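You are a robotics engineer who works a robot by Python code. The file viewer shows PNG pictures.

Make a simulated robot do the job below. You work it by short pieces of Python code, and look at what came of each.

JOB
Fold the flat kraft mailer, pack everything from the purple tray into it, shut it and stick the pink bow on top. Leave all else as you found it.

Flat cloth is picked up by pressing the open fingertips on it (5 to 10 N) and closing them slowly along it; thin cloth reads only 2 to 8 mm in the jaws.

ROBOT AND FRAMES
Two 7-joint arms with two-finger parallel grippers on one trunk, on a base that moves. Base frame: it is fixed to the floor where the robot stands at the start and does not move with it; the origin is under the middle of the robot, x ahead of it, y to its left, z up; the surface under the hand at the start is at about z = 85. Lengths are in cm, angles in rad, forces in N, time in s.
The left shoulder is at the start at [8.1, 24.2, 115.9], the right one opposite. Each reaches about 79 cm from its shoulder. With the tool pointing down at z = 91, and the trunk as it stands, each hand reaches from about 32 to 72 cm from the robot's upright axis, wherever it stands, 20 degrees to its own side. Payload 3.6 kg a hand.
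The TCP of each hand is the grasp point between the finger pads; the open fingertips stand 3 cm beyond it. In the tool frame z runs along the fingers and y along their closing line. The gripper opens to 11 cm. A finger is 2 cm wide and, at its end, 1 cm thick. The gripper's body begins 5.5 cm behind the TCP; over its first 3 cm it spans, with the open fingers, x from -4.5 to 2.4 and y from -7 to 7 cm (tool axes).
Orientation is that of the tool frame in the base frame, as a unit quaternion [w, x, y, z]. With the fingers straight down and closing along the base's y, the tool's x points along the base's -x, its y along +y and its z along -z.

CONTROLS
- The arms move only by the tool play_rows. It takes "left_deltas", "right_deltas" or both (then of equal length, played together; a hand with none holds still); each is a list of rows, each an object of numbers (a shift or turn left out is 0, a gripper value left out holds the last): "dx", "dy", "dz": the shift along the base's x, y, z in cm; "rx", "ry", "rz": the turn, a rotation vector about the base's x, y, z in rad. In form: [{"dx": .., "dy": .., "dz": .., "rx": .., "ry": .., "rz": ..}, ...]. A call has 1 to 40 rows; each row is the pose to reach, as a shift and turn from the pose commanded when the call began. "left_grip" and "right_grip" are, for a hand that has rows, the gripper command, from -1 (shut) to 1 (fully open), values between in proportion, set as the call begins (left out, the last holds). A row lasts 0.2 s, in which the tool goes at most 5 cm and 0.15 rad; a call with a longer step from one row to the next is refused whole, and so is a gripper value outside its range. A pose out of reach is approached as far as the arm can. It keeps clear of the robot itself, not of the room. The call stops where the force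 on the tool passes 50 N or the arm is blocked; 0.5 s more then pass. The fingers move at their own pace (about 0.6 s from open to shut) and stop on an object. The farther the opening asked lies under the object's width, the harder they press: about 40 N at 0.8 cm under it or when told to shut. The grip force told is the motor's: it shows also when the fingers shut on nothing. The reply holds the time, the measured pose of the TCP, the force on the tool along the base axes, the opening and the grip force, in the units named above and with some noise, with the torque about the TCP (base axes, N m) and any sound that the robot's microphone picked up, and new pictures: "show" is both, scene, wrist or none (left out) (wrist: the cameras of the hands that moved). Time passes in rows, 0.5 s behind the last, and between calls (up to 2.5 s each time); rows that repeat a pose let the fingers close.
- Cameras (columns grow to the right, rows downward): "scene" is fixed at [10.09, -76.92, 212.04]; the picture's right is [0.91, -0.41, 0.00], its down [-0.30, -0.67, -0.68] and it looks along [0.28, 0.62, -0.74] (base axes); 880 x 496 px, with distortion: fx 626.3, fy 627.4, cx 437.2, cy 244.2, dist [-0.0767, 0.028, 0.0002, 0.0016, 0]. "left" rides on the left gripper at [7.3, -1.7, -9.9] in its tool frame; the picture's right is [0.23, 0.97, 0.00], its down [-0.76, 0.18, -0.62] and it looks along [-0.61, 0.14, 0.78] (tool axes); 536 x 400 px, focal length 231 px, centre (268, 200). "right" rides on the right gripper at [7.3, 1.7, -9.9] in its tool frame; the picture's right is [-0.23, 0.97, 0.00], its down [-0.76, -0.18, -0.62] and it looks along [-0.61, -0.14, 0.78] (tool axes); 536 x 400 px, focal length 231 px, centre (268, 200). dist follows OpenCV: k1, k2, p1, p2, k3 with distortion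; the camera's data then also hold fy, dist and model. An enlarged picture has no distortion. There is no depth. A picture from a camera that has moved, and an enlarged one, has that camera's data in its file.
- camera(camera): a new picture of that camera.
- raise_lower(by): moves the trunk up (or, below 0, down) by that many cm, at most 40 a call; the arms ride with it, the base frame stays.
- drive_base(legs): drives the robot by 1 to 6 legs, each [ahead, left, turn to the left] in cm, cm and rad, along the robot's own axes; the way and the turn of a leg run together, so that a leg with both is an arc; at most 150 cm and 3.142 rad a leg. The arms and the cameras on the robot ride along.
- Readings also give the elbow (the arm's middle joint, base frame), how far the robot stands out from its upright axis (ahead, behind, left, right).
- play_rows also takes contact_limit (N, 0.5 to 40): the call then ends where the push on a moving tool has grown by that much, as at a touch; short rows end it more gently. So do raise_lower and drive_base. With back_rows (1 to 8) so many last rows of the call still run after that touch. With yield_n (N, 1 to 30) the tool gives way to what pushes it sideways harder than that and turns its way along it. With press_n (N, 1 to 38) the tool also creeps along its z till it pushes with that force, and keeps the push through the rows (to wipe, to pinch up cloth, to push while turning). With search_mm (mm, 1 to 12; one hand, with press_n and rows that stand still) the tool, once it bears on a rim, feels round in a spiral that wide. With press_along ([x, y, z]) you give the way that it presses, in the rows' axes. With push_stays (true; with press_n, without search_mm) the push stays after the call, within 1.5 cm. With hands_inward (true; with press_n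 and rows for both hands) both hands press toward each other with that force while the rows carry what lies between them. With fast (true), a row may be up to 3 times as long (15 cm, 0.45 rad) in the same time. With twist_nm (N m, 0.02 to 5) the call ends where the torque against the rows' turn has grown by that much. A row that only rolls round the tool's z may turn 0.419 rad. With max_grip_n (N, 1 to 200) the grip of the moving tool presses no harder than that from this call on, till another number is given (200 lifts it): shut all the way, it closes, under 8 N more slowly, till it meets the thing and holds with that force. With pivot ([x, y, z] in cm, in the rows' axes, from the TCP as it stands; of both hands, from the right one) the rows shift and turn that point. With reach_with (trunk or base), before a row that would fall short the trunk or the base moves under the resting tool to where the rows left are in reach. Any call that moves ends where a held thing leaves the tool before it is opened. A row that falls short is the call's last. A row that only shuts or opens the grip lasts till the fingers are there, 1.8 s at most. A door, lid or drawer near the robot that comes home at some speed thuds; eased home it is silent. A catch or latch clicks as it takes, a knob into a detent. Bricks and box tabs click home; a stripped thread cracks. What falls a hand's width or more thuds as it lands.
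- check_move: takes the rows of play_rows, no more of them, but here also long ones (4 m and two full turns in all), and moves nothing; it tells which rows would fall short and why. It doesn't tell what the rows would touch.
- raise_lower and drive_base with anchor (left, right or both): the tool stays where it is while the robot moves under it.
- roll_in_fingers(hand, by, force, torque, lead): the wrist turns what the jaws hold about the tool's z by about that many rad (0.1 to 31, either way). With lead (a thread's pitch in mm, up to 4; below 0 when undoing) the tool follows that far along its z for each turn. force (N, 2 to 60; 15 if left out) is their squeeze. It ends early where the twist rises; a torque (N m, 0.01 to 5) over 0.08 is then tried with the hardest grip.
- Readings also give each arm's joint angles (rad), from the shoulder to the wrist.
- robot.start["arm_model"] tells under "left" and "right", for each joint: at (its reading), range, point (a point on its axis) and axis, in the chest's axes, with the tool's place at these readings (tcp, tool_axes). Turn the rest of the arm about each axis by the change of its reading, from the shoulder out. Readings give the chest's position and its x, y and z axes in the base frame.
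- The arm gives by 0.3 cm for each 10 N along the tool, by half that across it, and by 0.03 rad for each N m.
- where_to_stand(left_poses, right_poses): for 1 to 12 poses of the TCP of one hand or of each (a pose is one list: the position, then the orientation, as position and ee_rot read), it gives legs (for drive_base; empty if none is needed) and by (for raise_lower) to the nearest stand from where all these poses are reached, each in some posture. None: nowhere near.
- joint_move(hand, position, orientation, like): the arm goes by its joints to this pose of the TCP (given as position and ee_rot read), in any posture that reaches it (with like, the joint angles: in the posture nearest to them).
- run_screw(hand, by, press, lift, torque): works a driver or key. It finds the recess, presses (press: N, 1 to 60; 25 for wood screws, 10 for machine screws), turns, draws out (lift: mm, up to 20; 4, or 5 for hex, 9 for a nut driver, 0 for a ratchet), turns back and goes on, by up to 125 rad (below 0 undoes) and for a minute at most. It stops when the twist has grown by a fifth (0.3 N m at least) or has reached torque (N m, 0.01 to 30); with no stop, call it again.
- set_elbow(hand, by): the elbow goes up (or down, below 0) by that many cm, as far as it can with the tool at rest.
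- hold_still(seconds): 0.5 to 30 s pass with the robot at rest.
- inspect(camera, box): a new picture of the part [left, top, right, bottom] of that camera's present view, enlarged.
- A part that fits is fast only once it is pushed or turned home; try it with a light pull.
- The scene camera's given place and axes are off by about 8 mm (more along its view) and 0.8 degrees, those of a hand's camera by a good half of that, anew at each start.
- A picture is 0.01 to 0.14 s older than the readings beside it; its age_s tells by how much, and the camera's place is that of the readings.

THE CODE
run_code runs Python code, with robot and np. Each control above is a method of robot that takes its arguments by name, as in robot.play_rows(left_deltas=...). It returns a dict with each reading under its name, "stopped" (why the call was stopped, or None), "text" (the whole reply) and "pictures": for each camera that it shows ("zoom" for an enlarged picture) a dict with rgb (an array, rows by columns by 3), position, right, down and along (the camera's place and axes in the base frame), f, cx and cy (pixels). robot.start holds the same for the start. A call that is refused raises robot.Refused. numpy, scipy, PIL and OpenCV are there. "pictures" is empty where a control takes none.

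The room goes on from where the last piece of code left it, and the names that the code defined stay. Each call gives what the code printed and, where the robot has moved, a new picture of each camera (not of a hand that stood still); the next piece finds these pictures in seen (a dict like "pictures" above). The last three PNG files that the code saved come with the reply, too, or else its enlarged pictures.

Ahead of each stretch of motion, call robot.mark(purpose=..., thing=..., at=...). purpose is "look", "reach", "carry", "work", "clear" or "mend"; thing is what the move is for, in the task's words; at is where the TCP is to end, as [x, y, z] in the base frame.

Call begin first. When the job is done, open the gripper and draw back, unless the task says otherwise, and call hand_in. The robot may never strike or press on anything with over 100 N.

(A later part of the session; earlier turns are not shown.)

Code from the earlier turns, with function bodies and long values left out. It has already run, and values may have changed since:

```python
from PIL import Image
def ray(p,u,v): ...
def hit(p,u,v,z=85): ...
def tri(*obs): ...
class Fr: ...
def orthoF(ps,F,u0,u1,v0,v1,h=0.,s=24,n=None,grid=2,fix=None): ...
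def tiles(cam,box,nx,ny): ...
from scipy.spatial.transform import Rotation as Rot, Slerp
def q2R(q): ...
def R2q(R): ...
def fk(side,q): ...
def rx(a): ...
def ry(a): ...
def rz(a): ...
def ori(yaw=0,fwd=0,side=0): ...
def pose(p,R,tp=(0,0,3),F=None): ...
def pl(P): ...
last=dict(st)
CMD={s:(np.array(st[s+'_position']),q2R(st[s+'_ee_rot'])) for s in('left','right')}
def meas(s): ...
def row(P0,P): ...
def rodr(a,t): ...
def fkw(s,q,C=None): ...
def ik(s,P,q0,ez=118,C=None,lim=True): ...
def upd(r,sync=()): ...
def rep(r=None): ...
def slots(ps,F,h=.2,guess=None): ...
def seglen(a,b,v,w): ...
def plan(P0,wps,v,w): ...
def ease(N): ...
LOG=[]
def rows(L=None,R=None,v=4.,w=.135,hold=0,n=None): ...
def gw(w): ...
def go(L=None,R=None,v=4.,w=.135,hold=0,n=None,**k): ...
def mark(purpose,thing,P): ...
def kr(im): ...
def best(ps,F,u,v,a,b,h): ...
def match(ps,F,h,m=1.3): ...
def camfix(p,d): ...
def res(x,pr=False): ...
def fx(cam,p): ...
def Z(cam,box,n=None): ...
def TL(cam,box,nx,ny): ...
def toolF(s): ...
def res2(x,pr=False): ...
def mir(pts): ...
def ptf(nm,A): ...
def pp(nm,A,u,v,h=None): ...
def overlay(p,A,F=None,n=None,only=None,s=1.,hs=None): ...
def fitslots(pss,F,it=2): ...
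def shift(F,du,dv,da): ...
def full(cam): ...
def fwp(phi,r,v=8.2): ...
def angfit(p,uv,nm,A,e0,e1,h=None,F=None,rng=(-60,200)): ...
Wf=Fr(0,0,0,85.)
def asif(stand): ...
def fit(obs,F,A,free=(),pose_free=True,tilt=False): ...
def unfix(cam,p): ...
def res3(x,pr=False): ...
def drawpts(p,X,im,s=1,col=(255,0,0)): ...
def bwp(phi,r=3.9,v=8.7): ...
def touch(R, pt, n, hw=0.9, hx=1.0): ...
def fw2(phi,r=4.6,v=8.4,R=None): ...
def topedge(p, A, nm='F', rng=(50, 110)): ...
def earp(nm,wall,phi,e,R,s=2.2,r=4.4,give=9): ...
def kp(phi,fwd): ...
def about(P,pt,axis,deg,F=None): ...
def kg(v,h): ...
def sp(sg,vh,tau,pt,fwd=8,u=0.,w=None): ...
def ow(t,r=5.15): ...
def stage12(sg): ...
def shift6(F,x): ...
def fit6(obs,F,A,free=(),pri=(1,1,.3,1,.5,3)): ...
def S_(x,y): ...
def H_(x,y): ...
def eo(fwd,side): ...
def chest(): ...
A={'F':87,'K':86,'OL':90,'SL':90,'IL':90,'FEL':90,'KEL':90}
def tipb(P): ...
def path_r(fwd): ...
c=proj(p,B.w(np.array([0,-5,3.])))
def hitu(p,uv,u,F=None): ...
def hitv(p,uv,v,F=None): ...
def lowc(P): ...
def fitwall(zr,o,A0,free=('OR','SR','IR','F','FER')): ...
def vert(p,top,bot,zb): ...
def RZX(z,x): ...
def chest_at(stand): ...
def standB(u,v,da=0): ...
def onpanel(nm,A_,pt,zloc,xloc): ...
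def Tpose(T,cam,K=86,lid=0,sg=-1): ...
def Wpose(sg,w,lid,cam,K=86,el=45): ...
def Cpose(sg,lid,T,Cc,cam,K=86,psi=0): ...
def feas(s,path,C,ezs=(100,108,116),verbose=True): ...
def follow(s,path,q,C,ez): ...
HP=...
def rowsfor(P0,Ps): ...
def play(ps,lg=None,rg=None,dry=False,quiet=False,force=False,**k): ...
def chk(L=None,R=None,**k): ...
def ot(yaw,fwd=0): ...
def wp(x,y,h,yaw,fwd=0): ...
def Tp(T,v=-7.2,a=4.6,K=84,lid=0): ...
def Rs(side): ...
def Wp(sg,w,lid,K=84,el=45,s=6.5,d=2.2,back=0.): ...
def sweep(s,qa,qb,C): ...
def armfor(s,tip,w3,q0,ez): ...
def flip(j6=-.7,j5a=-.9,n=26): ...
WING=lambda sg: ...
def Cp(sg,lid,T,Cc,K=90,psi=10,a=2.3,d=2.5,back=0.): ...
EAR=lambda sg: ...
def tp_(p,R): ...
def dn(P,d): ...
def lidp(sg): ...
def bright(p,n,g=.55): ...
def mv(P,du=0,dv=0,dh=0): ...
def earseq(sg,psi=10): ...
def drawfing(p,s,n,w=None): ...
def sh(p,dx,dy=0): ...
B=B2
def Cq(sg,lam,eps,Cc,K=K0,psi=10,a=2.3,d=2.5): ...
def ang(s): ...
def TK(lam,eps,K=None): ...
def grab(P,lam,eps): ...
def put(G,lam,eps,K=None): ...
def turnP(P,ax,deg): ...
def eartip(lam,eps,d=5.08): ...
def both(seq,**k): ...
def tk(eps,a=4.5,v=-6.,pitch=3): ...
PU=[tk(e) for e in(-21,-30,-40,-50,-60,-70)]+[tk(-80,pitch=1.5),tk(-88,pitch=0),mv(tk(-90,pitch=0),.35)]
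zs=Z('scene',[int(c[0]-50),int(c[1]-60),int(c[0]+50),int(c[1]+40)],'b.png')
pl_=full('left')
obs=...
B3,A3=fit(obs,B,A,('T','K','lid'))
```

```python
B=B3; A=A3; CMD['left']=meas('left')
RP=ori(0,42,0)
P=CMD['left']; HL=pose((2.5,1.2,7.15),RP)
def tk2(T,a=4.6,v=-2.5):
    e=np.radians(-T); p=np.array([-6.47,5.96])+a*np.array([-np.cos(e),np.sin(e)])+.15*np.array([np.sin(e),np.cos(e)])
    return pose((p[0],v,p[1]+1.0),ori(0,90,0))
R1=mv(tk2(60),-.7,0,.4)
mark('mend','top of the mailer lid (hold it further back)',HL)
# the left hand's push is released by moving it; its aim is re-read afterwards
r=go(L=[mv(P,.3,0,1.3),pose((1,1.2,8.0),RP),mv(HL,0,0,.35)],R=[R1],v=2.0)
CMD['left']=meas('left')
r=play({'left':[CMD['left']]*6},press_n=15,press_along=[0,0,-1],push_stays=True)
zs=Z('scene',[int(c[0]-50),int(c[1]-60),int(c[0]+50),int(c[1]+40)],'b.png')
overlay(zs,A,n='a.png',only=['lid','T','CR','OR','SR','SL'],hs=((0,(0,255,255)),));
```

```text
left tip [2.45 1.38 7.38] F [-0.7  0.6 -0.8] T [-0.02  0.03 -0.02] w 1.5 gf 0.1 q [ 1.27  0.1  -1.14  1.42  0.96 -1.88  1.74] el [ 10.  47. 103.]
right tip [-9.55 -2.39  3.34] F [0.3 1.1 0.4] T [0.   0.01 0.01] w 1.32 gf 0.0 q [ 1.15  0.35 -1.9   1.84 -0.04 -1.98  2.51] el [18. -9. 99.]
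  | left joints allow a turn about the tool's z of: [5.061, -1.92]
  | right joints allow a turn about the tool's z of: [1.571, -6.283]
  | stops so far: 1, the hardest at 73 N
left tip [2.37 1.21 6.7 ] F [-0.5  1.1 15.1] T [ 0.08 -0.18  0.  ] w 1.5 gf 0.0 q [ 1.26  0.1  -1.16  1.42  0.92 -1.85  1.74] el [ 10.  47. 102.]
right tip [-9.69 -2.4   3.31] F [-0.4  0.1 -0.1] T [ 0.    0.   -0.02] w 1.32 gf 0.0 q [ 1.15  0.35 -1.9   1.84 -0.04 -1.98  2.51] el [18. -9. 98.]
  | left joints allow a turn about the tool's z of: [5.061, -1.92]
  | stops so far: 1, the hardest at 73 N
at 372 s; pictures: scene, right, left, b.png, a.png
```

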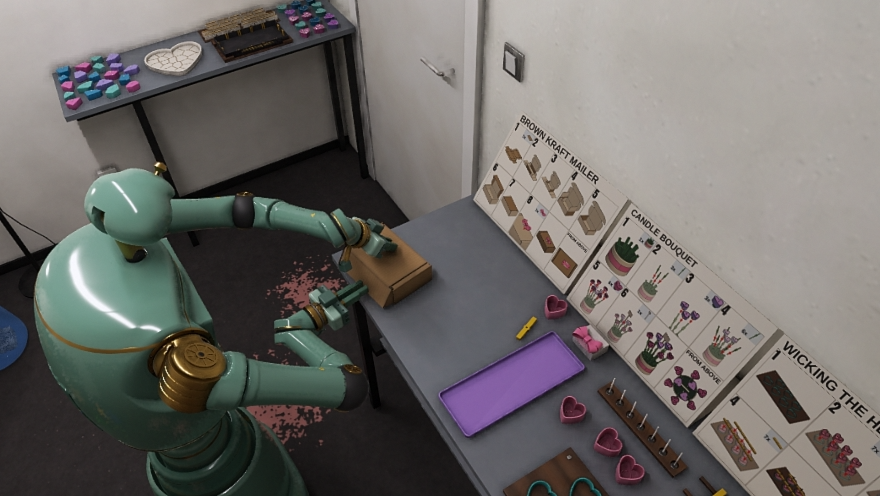

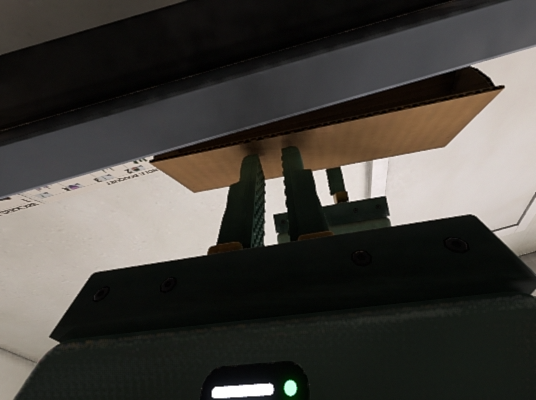

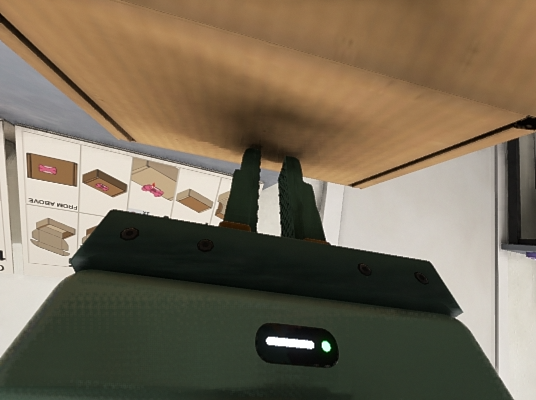

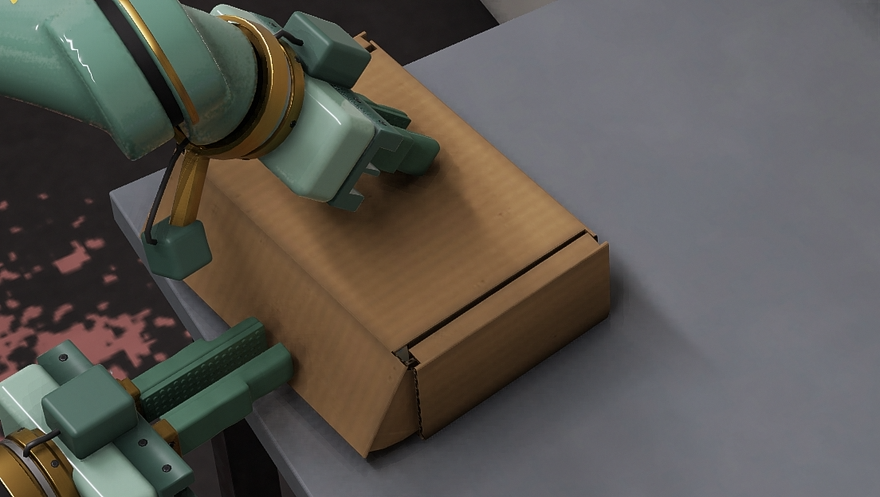

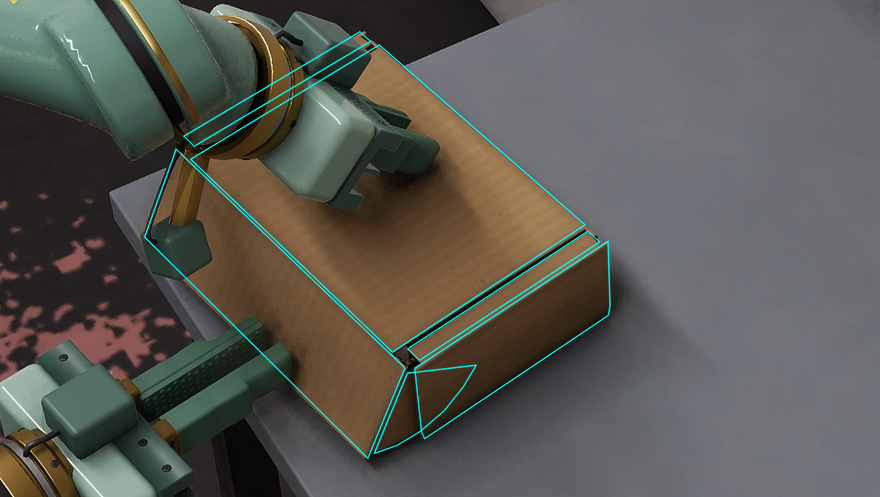

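```python
PU=[tk2(T) for T in(60,70,80,90)]+[mv(tk2(90),.35)]
mark('work','front flap of the mailer lid',PU[-1])
r=go(R=PU,v=.35,hold=2,contact_limit=16)
zs=Z('scene',[int(c[0]-50),int(c[1]-60),int(c[0]+50),int(c[1]+40)],'b.png')
A['T']=90
overlay(zs,A,n='a.png',only=['lid','T','OR','SR','SL'],hs=((0,(0,255,255)),));
zc=Z('scene',[375,275,409,310],'c.png')
```

```text
left tip [2.39 1.22 6.71] F [ 5.4  0.1 14.4] T [ 0.01 -0.36  0.02] w 1.49 gf 0.0 q [ 1.26  0.1  -1.16  1.41  0.92 -1.84  1.74] el [ 10.  47. 103.]
right tip [-6.65 -2.56  2.1 ] F [-8.2  0.1 -0.6] T [0.03 0.05 0.11] w 1.31 gf 0.0 q [ 1.2   0.32 -1.92  1.72 -0.04 -1.87  2.54] el [ 19.  -8. 100.]
  | right joints allow a turn about the tool's z of: [1.571, -6.283]
  | stops so far: 1, the hardest at 73 N
at 375 s; pictures: scene, right, b.png, a.png, c.png
```

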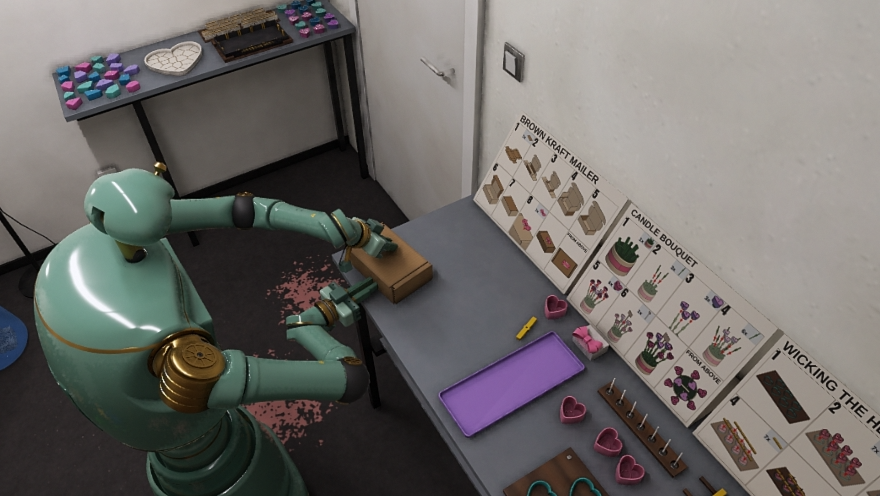

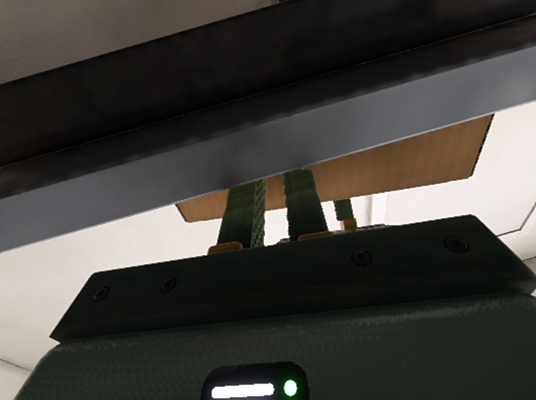

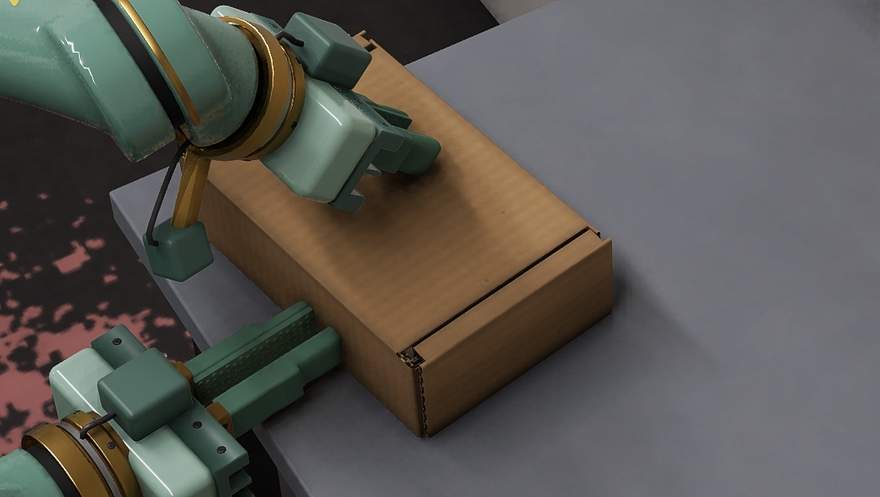

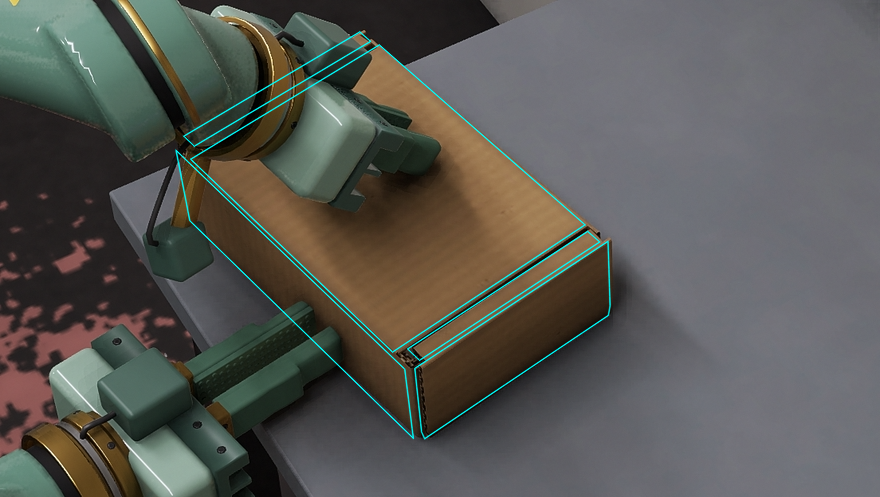

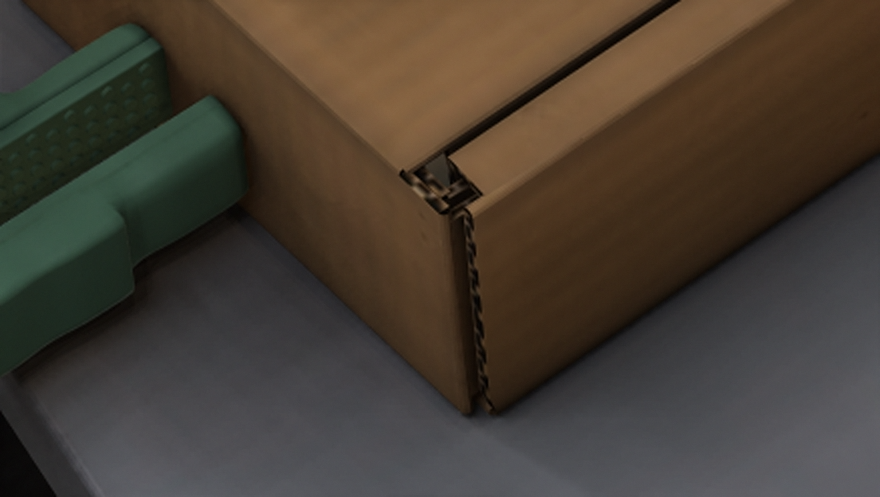

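```python
z_bow=Z('scene',[564,320,616,364],'a.png')
zc=Z('scene',[545,190,725,420],'b.png')
for h,n in((2.85,'c.png'),):
    im=orthoF(z_bow,Wf,70,82,-21,-6,h=h,s=55,n=n,grid=1)
print('foam',vert(z_bow,(466,376),(447,442),85.) if False else '')
```

```text
foam
at 375 s; pictures: a.png, b.png, c.png
```

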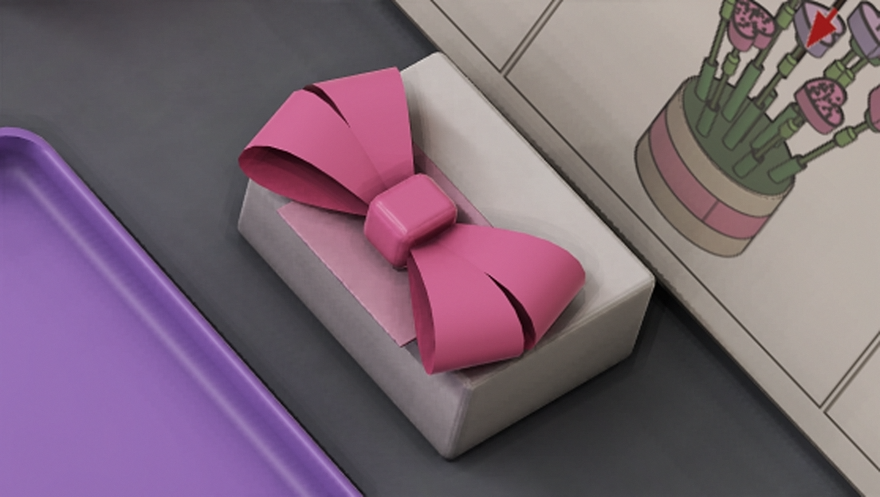

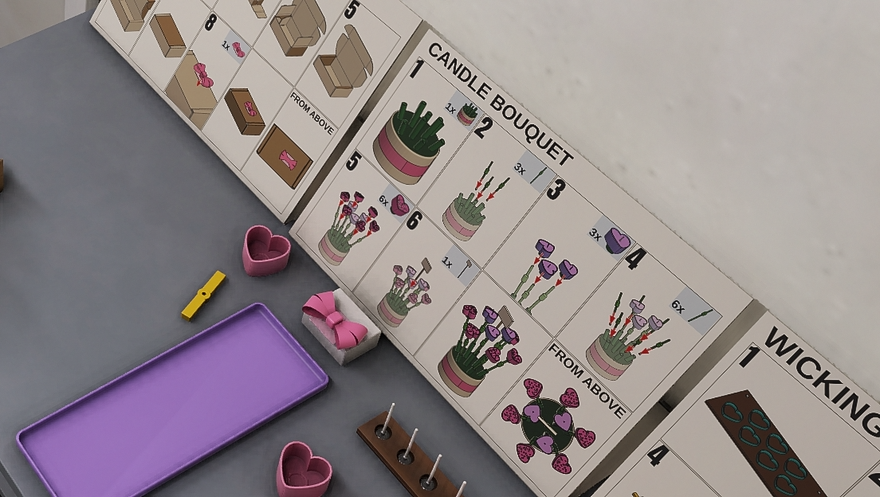

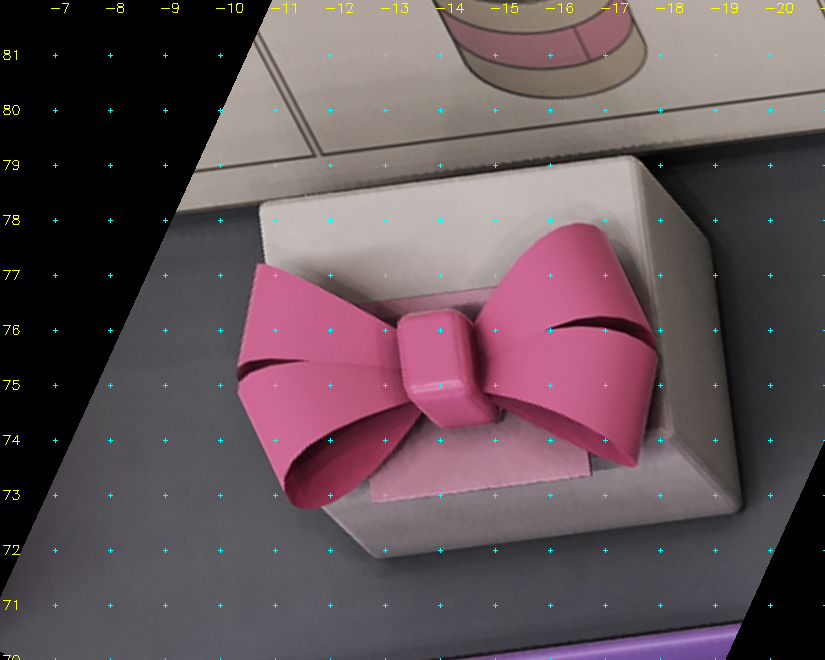

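```python
F0=hit(zc,290,235,85.1); F1=hit(zc,560,497,85.1); e=(F1-F0)/np.linalg.norm(F1-F0); print(F0.round(1),F1.round(1))
d=ray(zc,427,23); o=zc['position']; t=((F0-o)@e)/(d@e); TL_=o+t*d; print(TL_.round(1))
nrm=np.array([-e[1],e[0],0]); nrm*=np.sign(nrm[0]); lean=np.degrees(np.arctan2((TL_-F0)@nrm,TL_[2]-F0[2])); print('lean',lean)
KN=np.array([74.9,-14.5,85]); print('knot to foot',(F0-KN)@nrm,[( h,round((F0-KN)@nrm+h*np.tan(np.radians(lean)),1)) for h in(11.5,15,20,25)])
for st,hd in(((-1,6),.40),((0,2),.3),((-2,10),.33)):
    f=asif((st[0],st[1],hd))
    print(st,robot.where_to_stand(right_poses=[pl(f(wp(74.9,-14.5,3.3,6.6+90))),pl(f(pose((0,0,6.6),ori(90,0,0))))]))
```

```text
[78.7 -0.2 85.1] [ 85.7 -40.6  85.1]
[ 93.4   2.4 111.9]
lean 29.2032125163003
knot to foot 6.163276458501328 [(11.5, np.float64(12.6)), (15, np.float64(14.5)), (20, np.float64(17.3)), (25, np.float64(20.1))]
(-1, 6) {'stopped': None, 'text': 'legs: [[15.0, 0.0, 0.0]]\nby: 0.0', 'legs': [[15.0, 0.0, 0.0]], 'by': 0.0, 'pictures': {}}
(0, 2) {'stopped': None, 'text': 'legs: [[15.0, 0.0, 0.0]]\nby: 0.0', 'legs': [[15.0, 0.0, 0.0]], 'by': 0.0, 'pictures': {}}
(-2, 10) {'stopped': None, 'text': 'legs: [[15.0, 0.0, 0.0]]\nby: 0.0', 'legs': [[15.0, 0.0, 0.0]], 'by': 0.0, 'pictures': {}}
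at 375 s; pictures: scene
```

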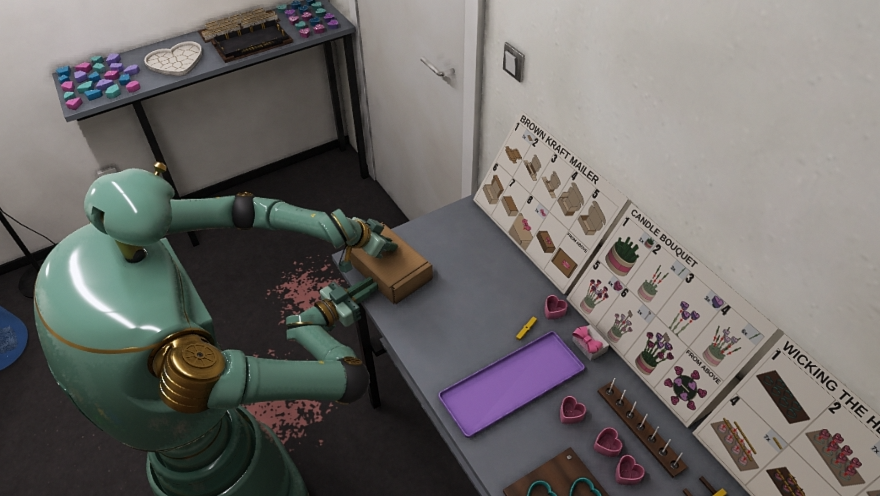

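```python
CMD['left']=meas('left')
PR_=mv(CMD['right'],-4.5,-1.5,2.5); PL_=mv(CMD['left'],-1.5,2.5,4)
mark('clear','shut mailer',PR_)
aR=rows(R=[mv(CMD['right'],-2.5,0,.2),PR_],v=1.4)['right']; aL=rows(L=[mv(CMD['left'],0,0,1.5),PL_],v=1.8)['left']
aL=[CMD['left']]*1+aL; aR+=[aR[-1]]*(len(aL)-len(aR)); aL+=[aL[-1]]*(len(aR)-len(aL))
r=play({'left':aL,'right':aR})
zs=Z('scene',[int(c[0]-50),int(c[1]-60),int(c[0]+50),int(c[1]+40)],'b.png')
zc=Z('scene',[375,275,409,310],'c.png')
```

```text
left tip [0.98 3.74 9.99] F [-0.1  0.6  0.7] T [ 0.04 -0.    0.01] w 1.5 gf 0.0 q [ 1.25  0.17 -1.08  1.57  1.05 -2.03  1.79] el [ 10.  49. 103.]
right tip [-10.65  -4.01   4.81] F [-0.3 -0.2 -0.6] T [-0.01  0.   -0.02] w 1.32 gf 0.1 q [ 1.16  0.42 -1.89  1.95 -0.03 -2.01  2.49] el [ 18. -11.  99.]
  | left joints allow a turn about the tool's z of: [5.061, -1.92]
  | right joints allow a turn about the tool's z of: [1.745, -6.283]
  | stops so far: 1, the hardest at 73 N
at 376 s; pictures: scene, right, left, b.png, c.png
```

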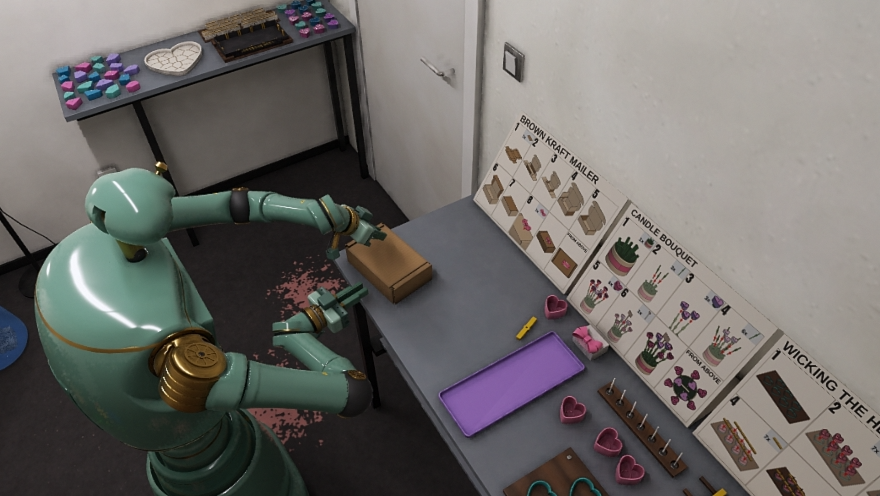

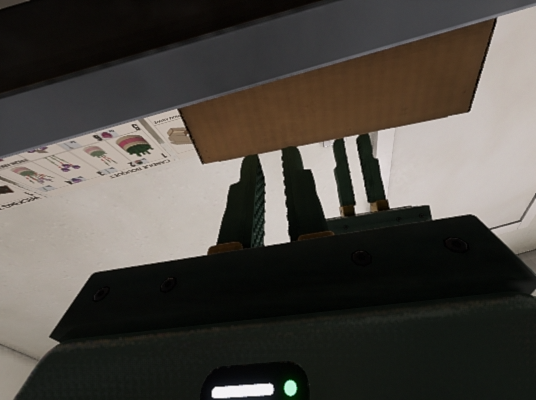

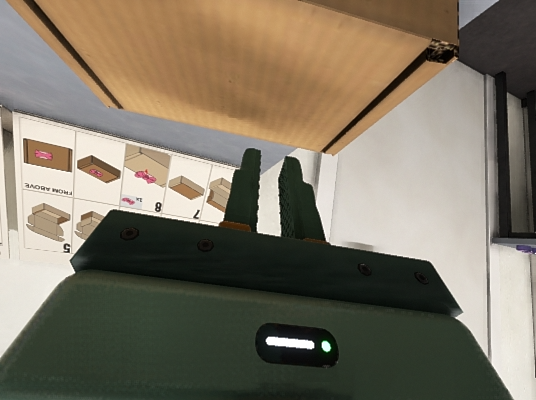

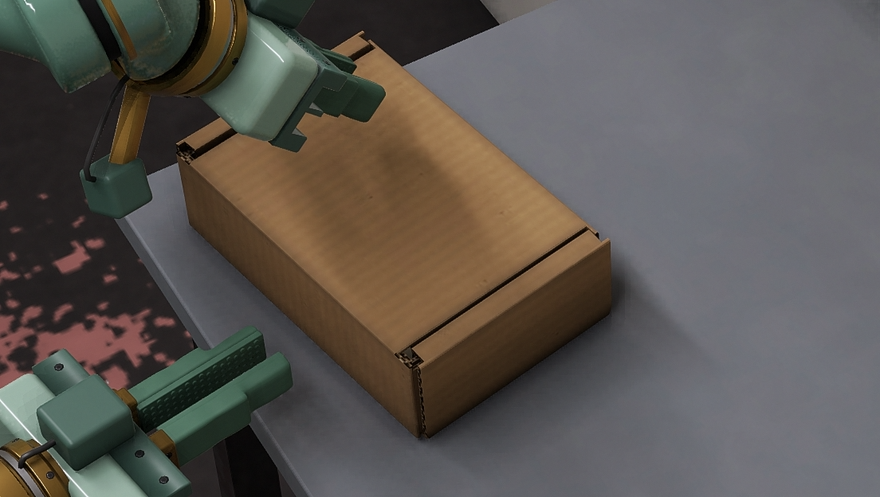

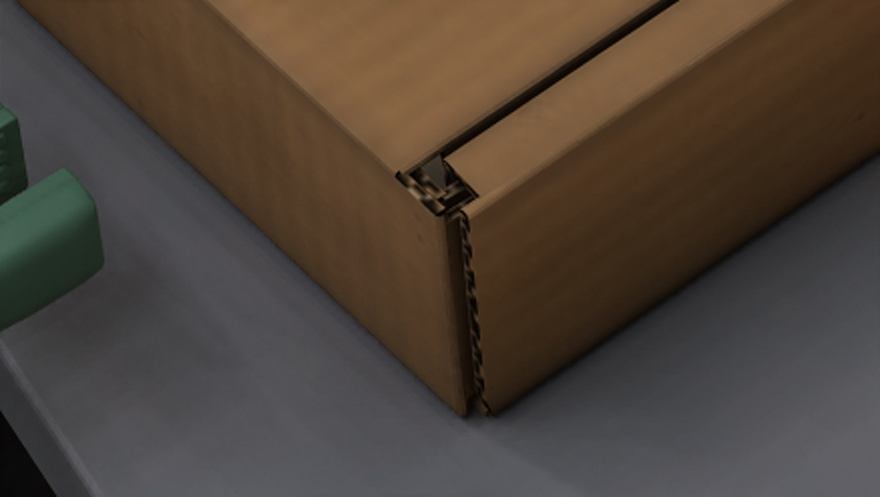

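```python
obs=[(zs,(428,436),'OR',(-6.19,-10.2,0)),(zs,(611,312),'OR',(6.19,-10.2,0)),(zs,(610,240),'OR',(6.33,-16.08,0)),(zs,(420,366),'OR',(-6.33,-16.08,0)),(zs,(363,31),'OL',(6.33,16.08,0)),(zs,(176,145),'OL',(-6.33,16.08,0)),(zs,(190,225),'T',(30.35,9.85,0)),(zs,(420,437),'T',(30.35,-9.85,0))]
B,A=fit(obs,B,A,('T',))
yW=96.6
GB=wp(74.9,-14.5,3.1,yW); HBW=wp(74.9,-14.5,9,yW); PB=pose((0,0,6.5),ori(90,0,0))
for st in((0,-2,.5),(.3,-5,.55),(0,-4,.45)):
    C2=chest_at(st); print(st)
    for P in(GB,HBW,PB):
        q,e,el=ik('right',P,np.array([1.4,.5,-1,1.1,1.8,-1.7,-.3]),110,C2); print('  ',q.round(2),round(e,2),el.round(0))
    f=asif(st)
    print(chk(R=[pose((-9,-14,13),ori(10,65,0)),f(wp(62,-14.5,12,60,20)),f(HBW),f(GB),f(HBW),f(mv(PB,0,0,5)),f(PB)])[:300])
```

```text
res [ 0.1   0.12 -0.01  0.04  0.03 -0.07  0.02  0.1  -0.07 -0.08 -0.03 -0.07
  0.05 -0.04 -0.08 -0.  ] shift [ 0.03 -0.05  1.02] pose [40.97 28.36 85.  ] 17.9 {'T': 90.4}
(0, -2, 0.5)
   [ 1.42  0.81 -1.11  0.9   1.9  -1.96 -0.51] 0.0 [ 49. -27. 110.]
   [ 1.4   0.76 -0.78  0.93  1.88 -2.32 -0.33] 0.0 [ 49. -26. 110.]
   [ 1.52 -0.08 -1.33  1.2   2.01 -2.14  0.59] 0.0 [ 43.  -0. 110.]
right hand would fall short: row 6, 7 (row 6: the arm would meet the other arm; short by 12.7 cm and 0.052 rad; the last pose is in reach with the trunk moved by -20.0 cm; with reach_with the robot looks for a place from which the rows are in reach)
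(0.3, -5, 0.55)
   [ 1.41  0.86 -1.13  0.98  1.93 -1.96 -0.43] 0.0 [ 50. -29. 110.]
   [ 1.38  0.82 -0.83  1.01  1.94 -2.31 -0.25] 0.0 [ 50. -28. 110.]
   [ 1.51 -0.12 -1.3   1.1   1.97 -2.14  0.57] 0.0 [ 42.  -0. 110.]
right hand would fall short: row 6, 7 (row 6: the arm would meet the other arm; short by 12.4 cm and 0.052 rad; the last pose is in reach with the trunk moved by -20.0 cm; with reach_with the robot looks for a place from which the rows are in reach)
(0, -4, 0.45)
   [ 1.46  0.65 -1.1   0.77  1.84 -1.97 -0.53] 0.0 [ 48. -26. 110.]
   [ 1.43  0.59 -0.7   0.81  1.75 -2.34 -0.36] 0.0 [ 49. -25. 110.]
   [ 1.5  -0.26 -1.26  0.96  1.91 -2.15  0.47] 0.0 [ 39.  -0. 110.]
right hand would fall short: row 6, 7 (row 6: the arm would meet the other arm; short by 16.5 cm and 0.052 rad; the last pose is in reach with the trunk moved by -15.0 cm; with reach_with the robot looks for a place from which the rows are in reach)
at 376 s; pictures: scene
```

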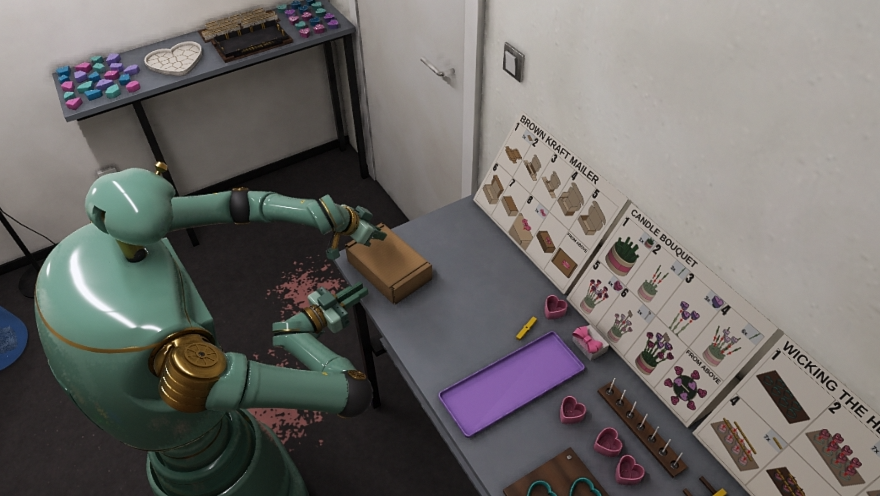

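```python
ST=(-.8,-2,.52); f=asif(ST)
x,y,a_=last['robot x, y, heading']; Fn=Fr(x,y,a_,0); Fb=Fr(x,y,a_,85.)
HB0=wp(73.5,-14.5,10,yW); PRE=f(HB0)
LREST=pose((44,27,15),ori(0,22,0),F=Fb)
P1=pose((-10.5,-9,11.5),ori(0,68,0))
sl=Slerp([0,1],Rot.from_matrix([P1[1],PRE[1]]))
P2=(np.array([37,2,102.]),sl(.5).as_matrix())
aR=rows(R=[P1,P2,PRE],v=3.5,w=.147)['right']; aL=rows(L=[mv(CMD['left'],-3,6,4),LREST],v=3.2)['left']; aL+=[aL[-1]]*(len(aR)-len(aL))
print(PRE[0].round(1),len(aR),[round(min((HP@P[1].T+P[0])[:,2]),1) for P in aR[::2]])
mark('reach','pink bow',HB0)
r=play({'left':aL,'right':aR},rg=3.2)
leg=Fn.l(np.array([ST[0],ST[1],0])); print(leg)
r=upd(robot.drive_base(legs=[[float(leg[0]),float(leg[1]),float(ST[2]-a_)]]),sync=('left','right')); rep(r); print(r['robot x, y, heading'],meas('right')[0].round(2))
zr=Z('right',[170,30,370,180],'a.png')
```

```text
[ 46.2 -19.   98. ] 17 [np.float64(82.6), np.float64(90.5), np.float64(95.4), np.float64(97.5), np.float64(98.5), np.float64(97.3), np.float64(96.2), np.float64(95.4), np.float64(95.0)]
left tip [-15.89  29.37  14.35] F [-0.6  0.2  0.4] T [ 0.01 -0.03  0.01] w 1.5 gf 0.0 q [ 1.15  1.07 -0.73  2.35  2.08 -2.28  1.88] el [ -8.  70. 109.]
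right tip [ -9.47 -46.65   9.91] F [ 0.5  0.3 -0.1] T [ 0.    0.   -0.01] w 3.19 gf 0.1 q [ 1.87  0.92 -1.79  1.01  2.28 -1.83 -0.5 ] el [ 18. -25. 118.]
  | left joints allow a turn about the tool's z of: [5.236, -1.222]
  | right joints allow a turn about the tool's z of: [3.665, -2.618]
  | stops so far: 1, the hardest at 73 N
[ 15.7232592 -21.6339437   0.       ]
left tip [-8.28 22.45 14.46] F [ 0.2 -0.5  0. ] T [-0.01  0.01  0.02] w 1.5 gf 0.1 q [ 1.15  1.07 -0.73  2.35  2.08 -2.28  1.88] el [ -4.  57. 109.]
right tip [ 21.66 -47.75   9.93] F [ 0.1 -0.1 -0.9] T [ 0.02 -0.01  0.03] w 3.19 gf 0.0 q [ 1.87  0.92 -1.79  1.01  2.28 -1.82 -0.5 ] el [ 51. -24. 118.]
  | stops so far: 1, the hardest at 73 N
[1.83, 1.74, 0.527] [ 76.24 -10.43  97.93]
at 383 s; pictures: scene, right, left, a.png
```

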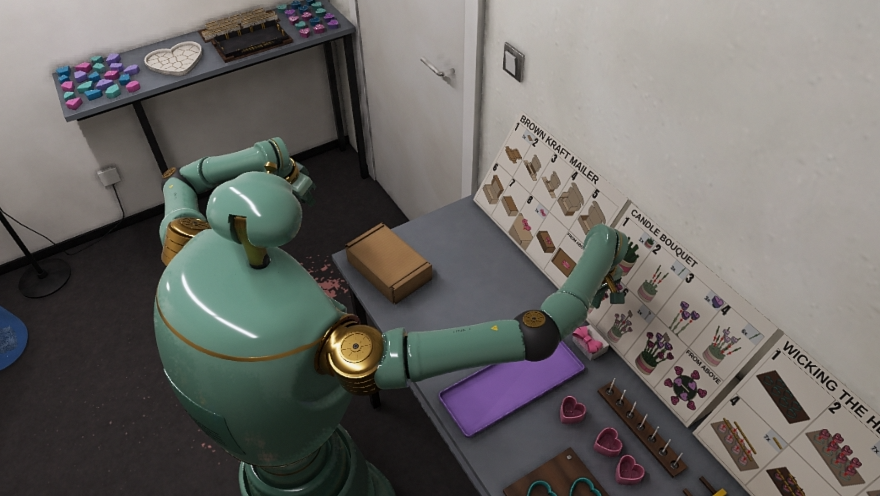

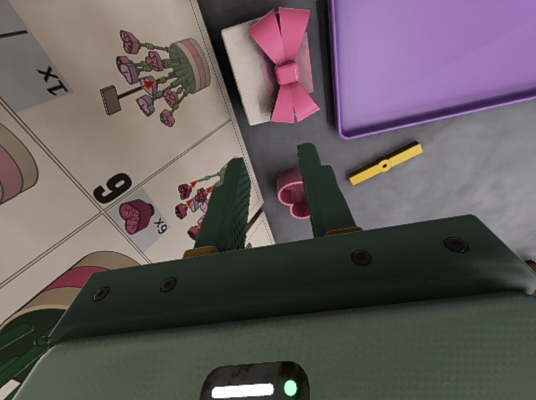

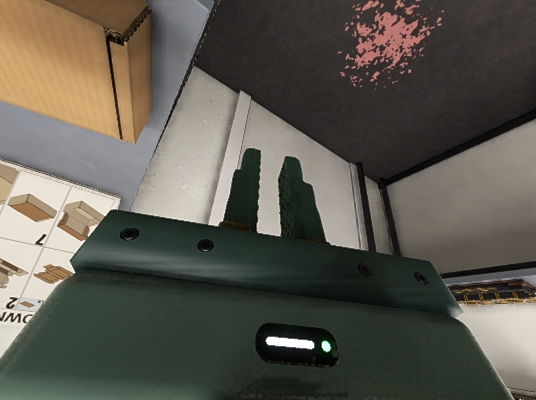

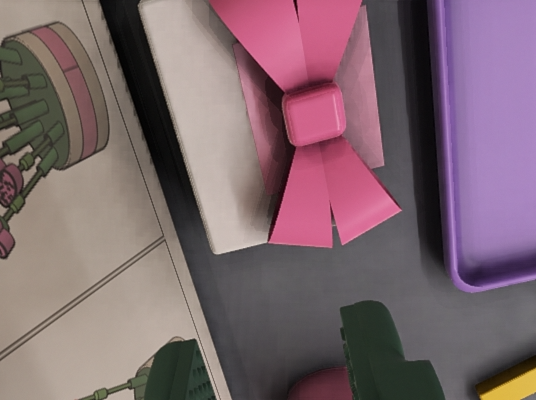

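```python
zr=Z('right',[205,0,375,128]); zr2=sh(zr,-6,0); Image.fromarray(zr['rgb']).save('a.png')
za=Z('right',[170,30,370,180]); za2=sh(za,-5,0)
for a_,b_ in(((314,114),(413,203)),((384,165),(277,211)),((366,5),(403,346)),((214,253),(440,52))):
    X,e=tri((za2,*a_),(z_bow,*b_)); print(X.round(2),np.round(e,2))
im=orthoF(zr2,Wf,70,80,-20,-8,h=4.2,s=55,n='b.png',grid=1)
im=orthoF(zr2,Wf,70,80,-20,-8,h=2.85,s=55,n='c.png',grid=1)
```

```text
[ 74.81 -14.5   89.29] [0.04 0.04]
[ 72.76 -12.74  87.99] [0.12 0.12]
[ 73.28 -16.72  88.  ] [0.12 0.12]
[ 78.3  -10.59  87.77] [0.11 0.11]
at 383 s; pictures: a.png, b.png, c.png
```

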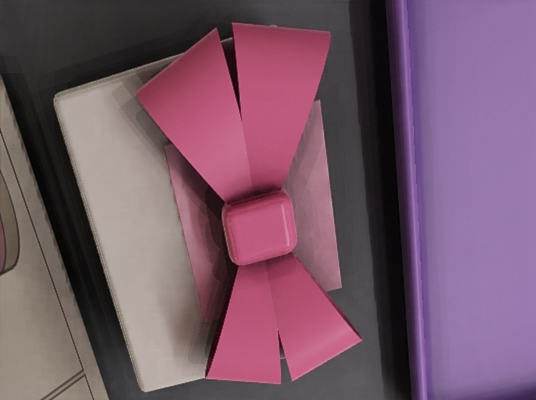

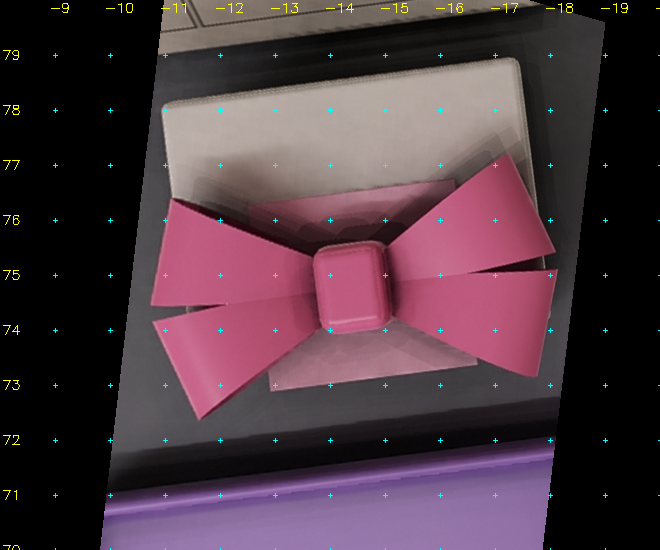

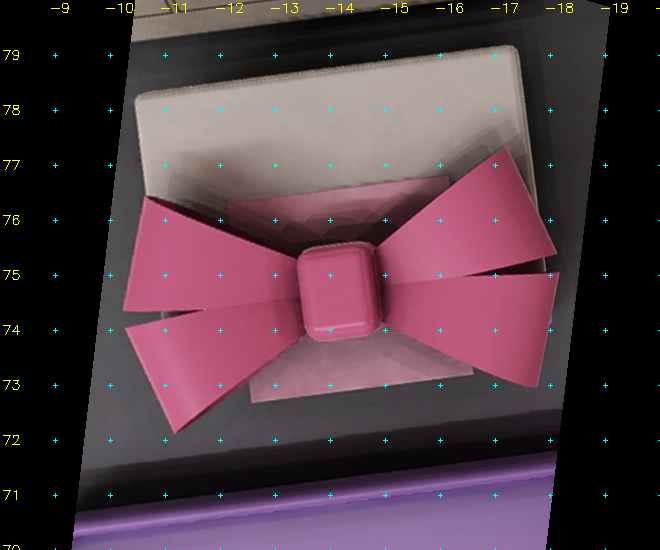

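```python
yW=97.2; KN=(74.82,-14.45)
mark('reach','pink bow',wp(*KN,3.25,yW))
r=go(R=[wp(KN[0]+.15,KN[1]+.6,7.5,yW),wp(*KN,5.6,yW)],v=2.2,quiet=True)
zr=Z('right',[205,60,345,165]); Image.fromarray(zr['rgb']).save('a.png')
r=go(R=[wp(*KN,3.25,yW)],v=.6,contact_limit=4)
print((meas('right')[0]-[0,0,88]).round(2))
zr=Z('right',[205,85,345,190]); Image.fromarray(zr['rgb']).save('b.png')
```

```text
left tip [-8.27 22.45 14.45] F [ 0.2 -0.7  0.3] T [ 0.01 -0.03 -0.03] w 1.5 gf 0.0 q [ 1.15  1.07 -0.73  2.35  2.08 -2.28  1.88] el [ -4.  57. 109.]
right tip [ 18.87 -51.1    3.31] F [ 0.6 -0.1 -1.4] T [ 0.02 -0.05 -0.02] w 3.19 gf 0.1 q [ 1.74  1.04 -1.78  1.13  2.15 -1.65 -0.6 ] el [ 49. -28. 115.]
  | right joints allow a turn about the tool's z of: [3.84, -2.443]
  | stops so far: 1, the hardest at 73 N
[ 74.61 -14.47   3.31]
at 385 s; pictures: scene, right, a.png, b.png
```

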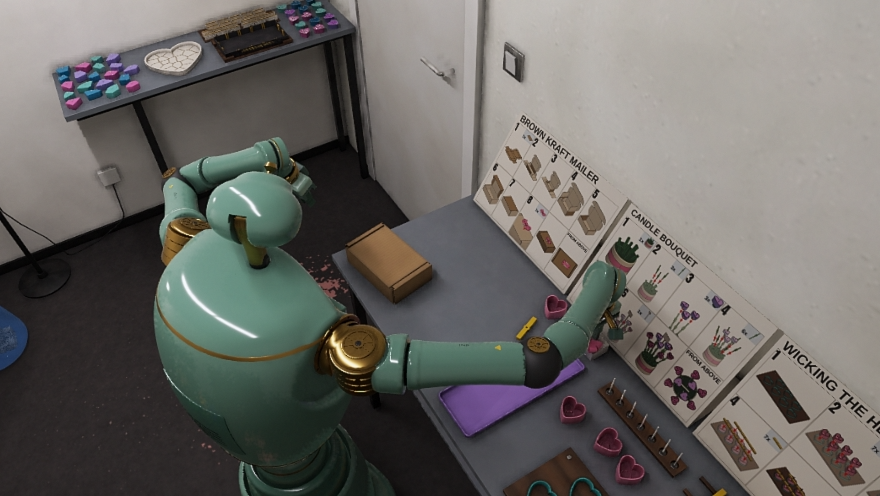

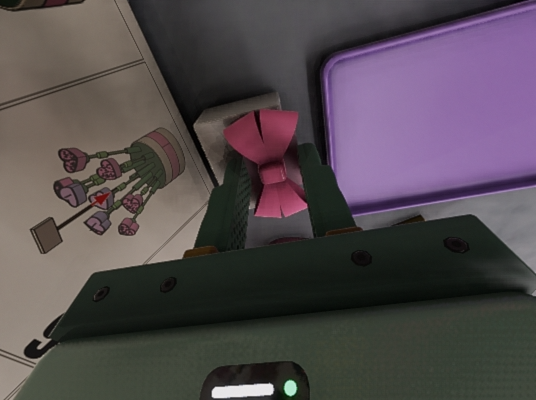

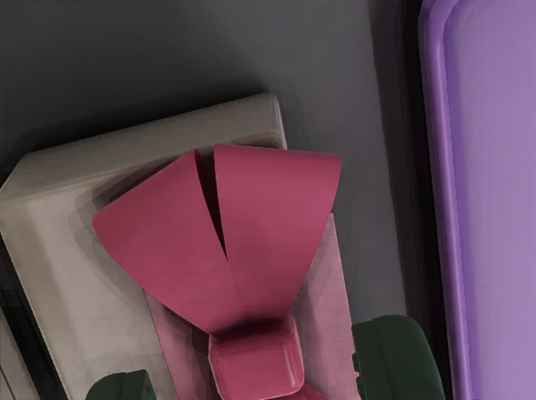

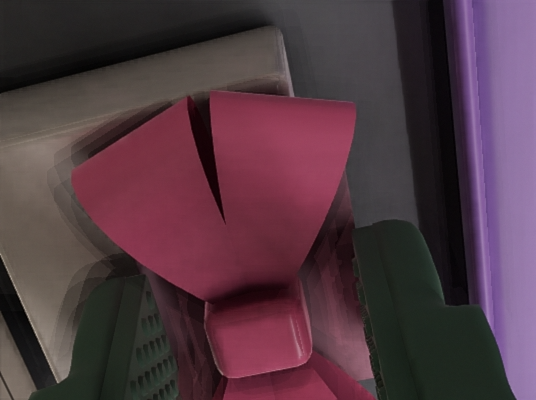

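```python
r=play({'right':[CMD['right']]},rg=0,max_grip_n=15)
if 1.2<r['right_grip_width']<2.2:
    RBw=ori(90,0,0); HBX=pose((-.1,0,8.2),RBw)
    mark('carry','pink bow onto the mailer lid',pose((-.1,0,6.5),RBw))
    r=go(R=[wp(*KN,5.5,yW),wp(KN[0]-2,KN[1]+2.5,9.5,yW),wp(58,7,12,102),pose((1,-3.5,10.5),RBw),HBX],v=3.6)
zr=Z('right',[170,30,370,180],'a.png')
zs=Z('scene',[int(c[0]-50),int(c[1]-60),int(c[0]+50),int(c[1]+40)],'b.png')
zf=Z('scene',[564,320,616,364],'c.png')
```

```text
left tip [-8.28 22.45 14.45] F [ 0.6 -0.4 -0.8] T [ 0.01 -0.    0.01] w 1.5 gf 0.1 q [ 1.15  1.07 -0.73  2.35  2.08 -2.28  1.88] el [ -4.  57. 109.]
right tip [ 18.88 -51.1    3.31] F [-0.2  1.1  1.2] T [0.04 0.02 0.01] w 1.59 gf 11.6 q [ 1.74  1.03 -1.78  1.11  2.16 -1.66 -0.59] el [ 50. -28. 116.]
  | right joints allow a turn about the tool's z of: [3.84, -2.443]
  | stops so far: 1, the hardest at 73 N
left tip [-8.28 22.46 14.45] F [-0.4 -0.2 -0.3] T [ 0.02 -0.04  0.  ] w 1.5 gf 0.0 q [ 1.15  1.07 -0.73  2.35  2.08 -2.28  1.88] el [ -4.  57. 109.]
right tip [-0.19 -0.09  8.11] F [1.  0.1 0. ] T [-0.01 -0.02  0.  ] w 1.59 gf 11.8 q [ 1.92  0.07 -1.82  1.5   2.26 -1.61  0.51] el [ 47.   1. 121.]
  | right joints allow a turn about the tool's z of: [2.967, -4.189]
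  | stops so far: 1, the hardest at 73 N
at 392 s; pictures: scene, right, a.png, b.png, c.png
```

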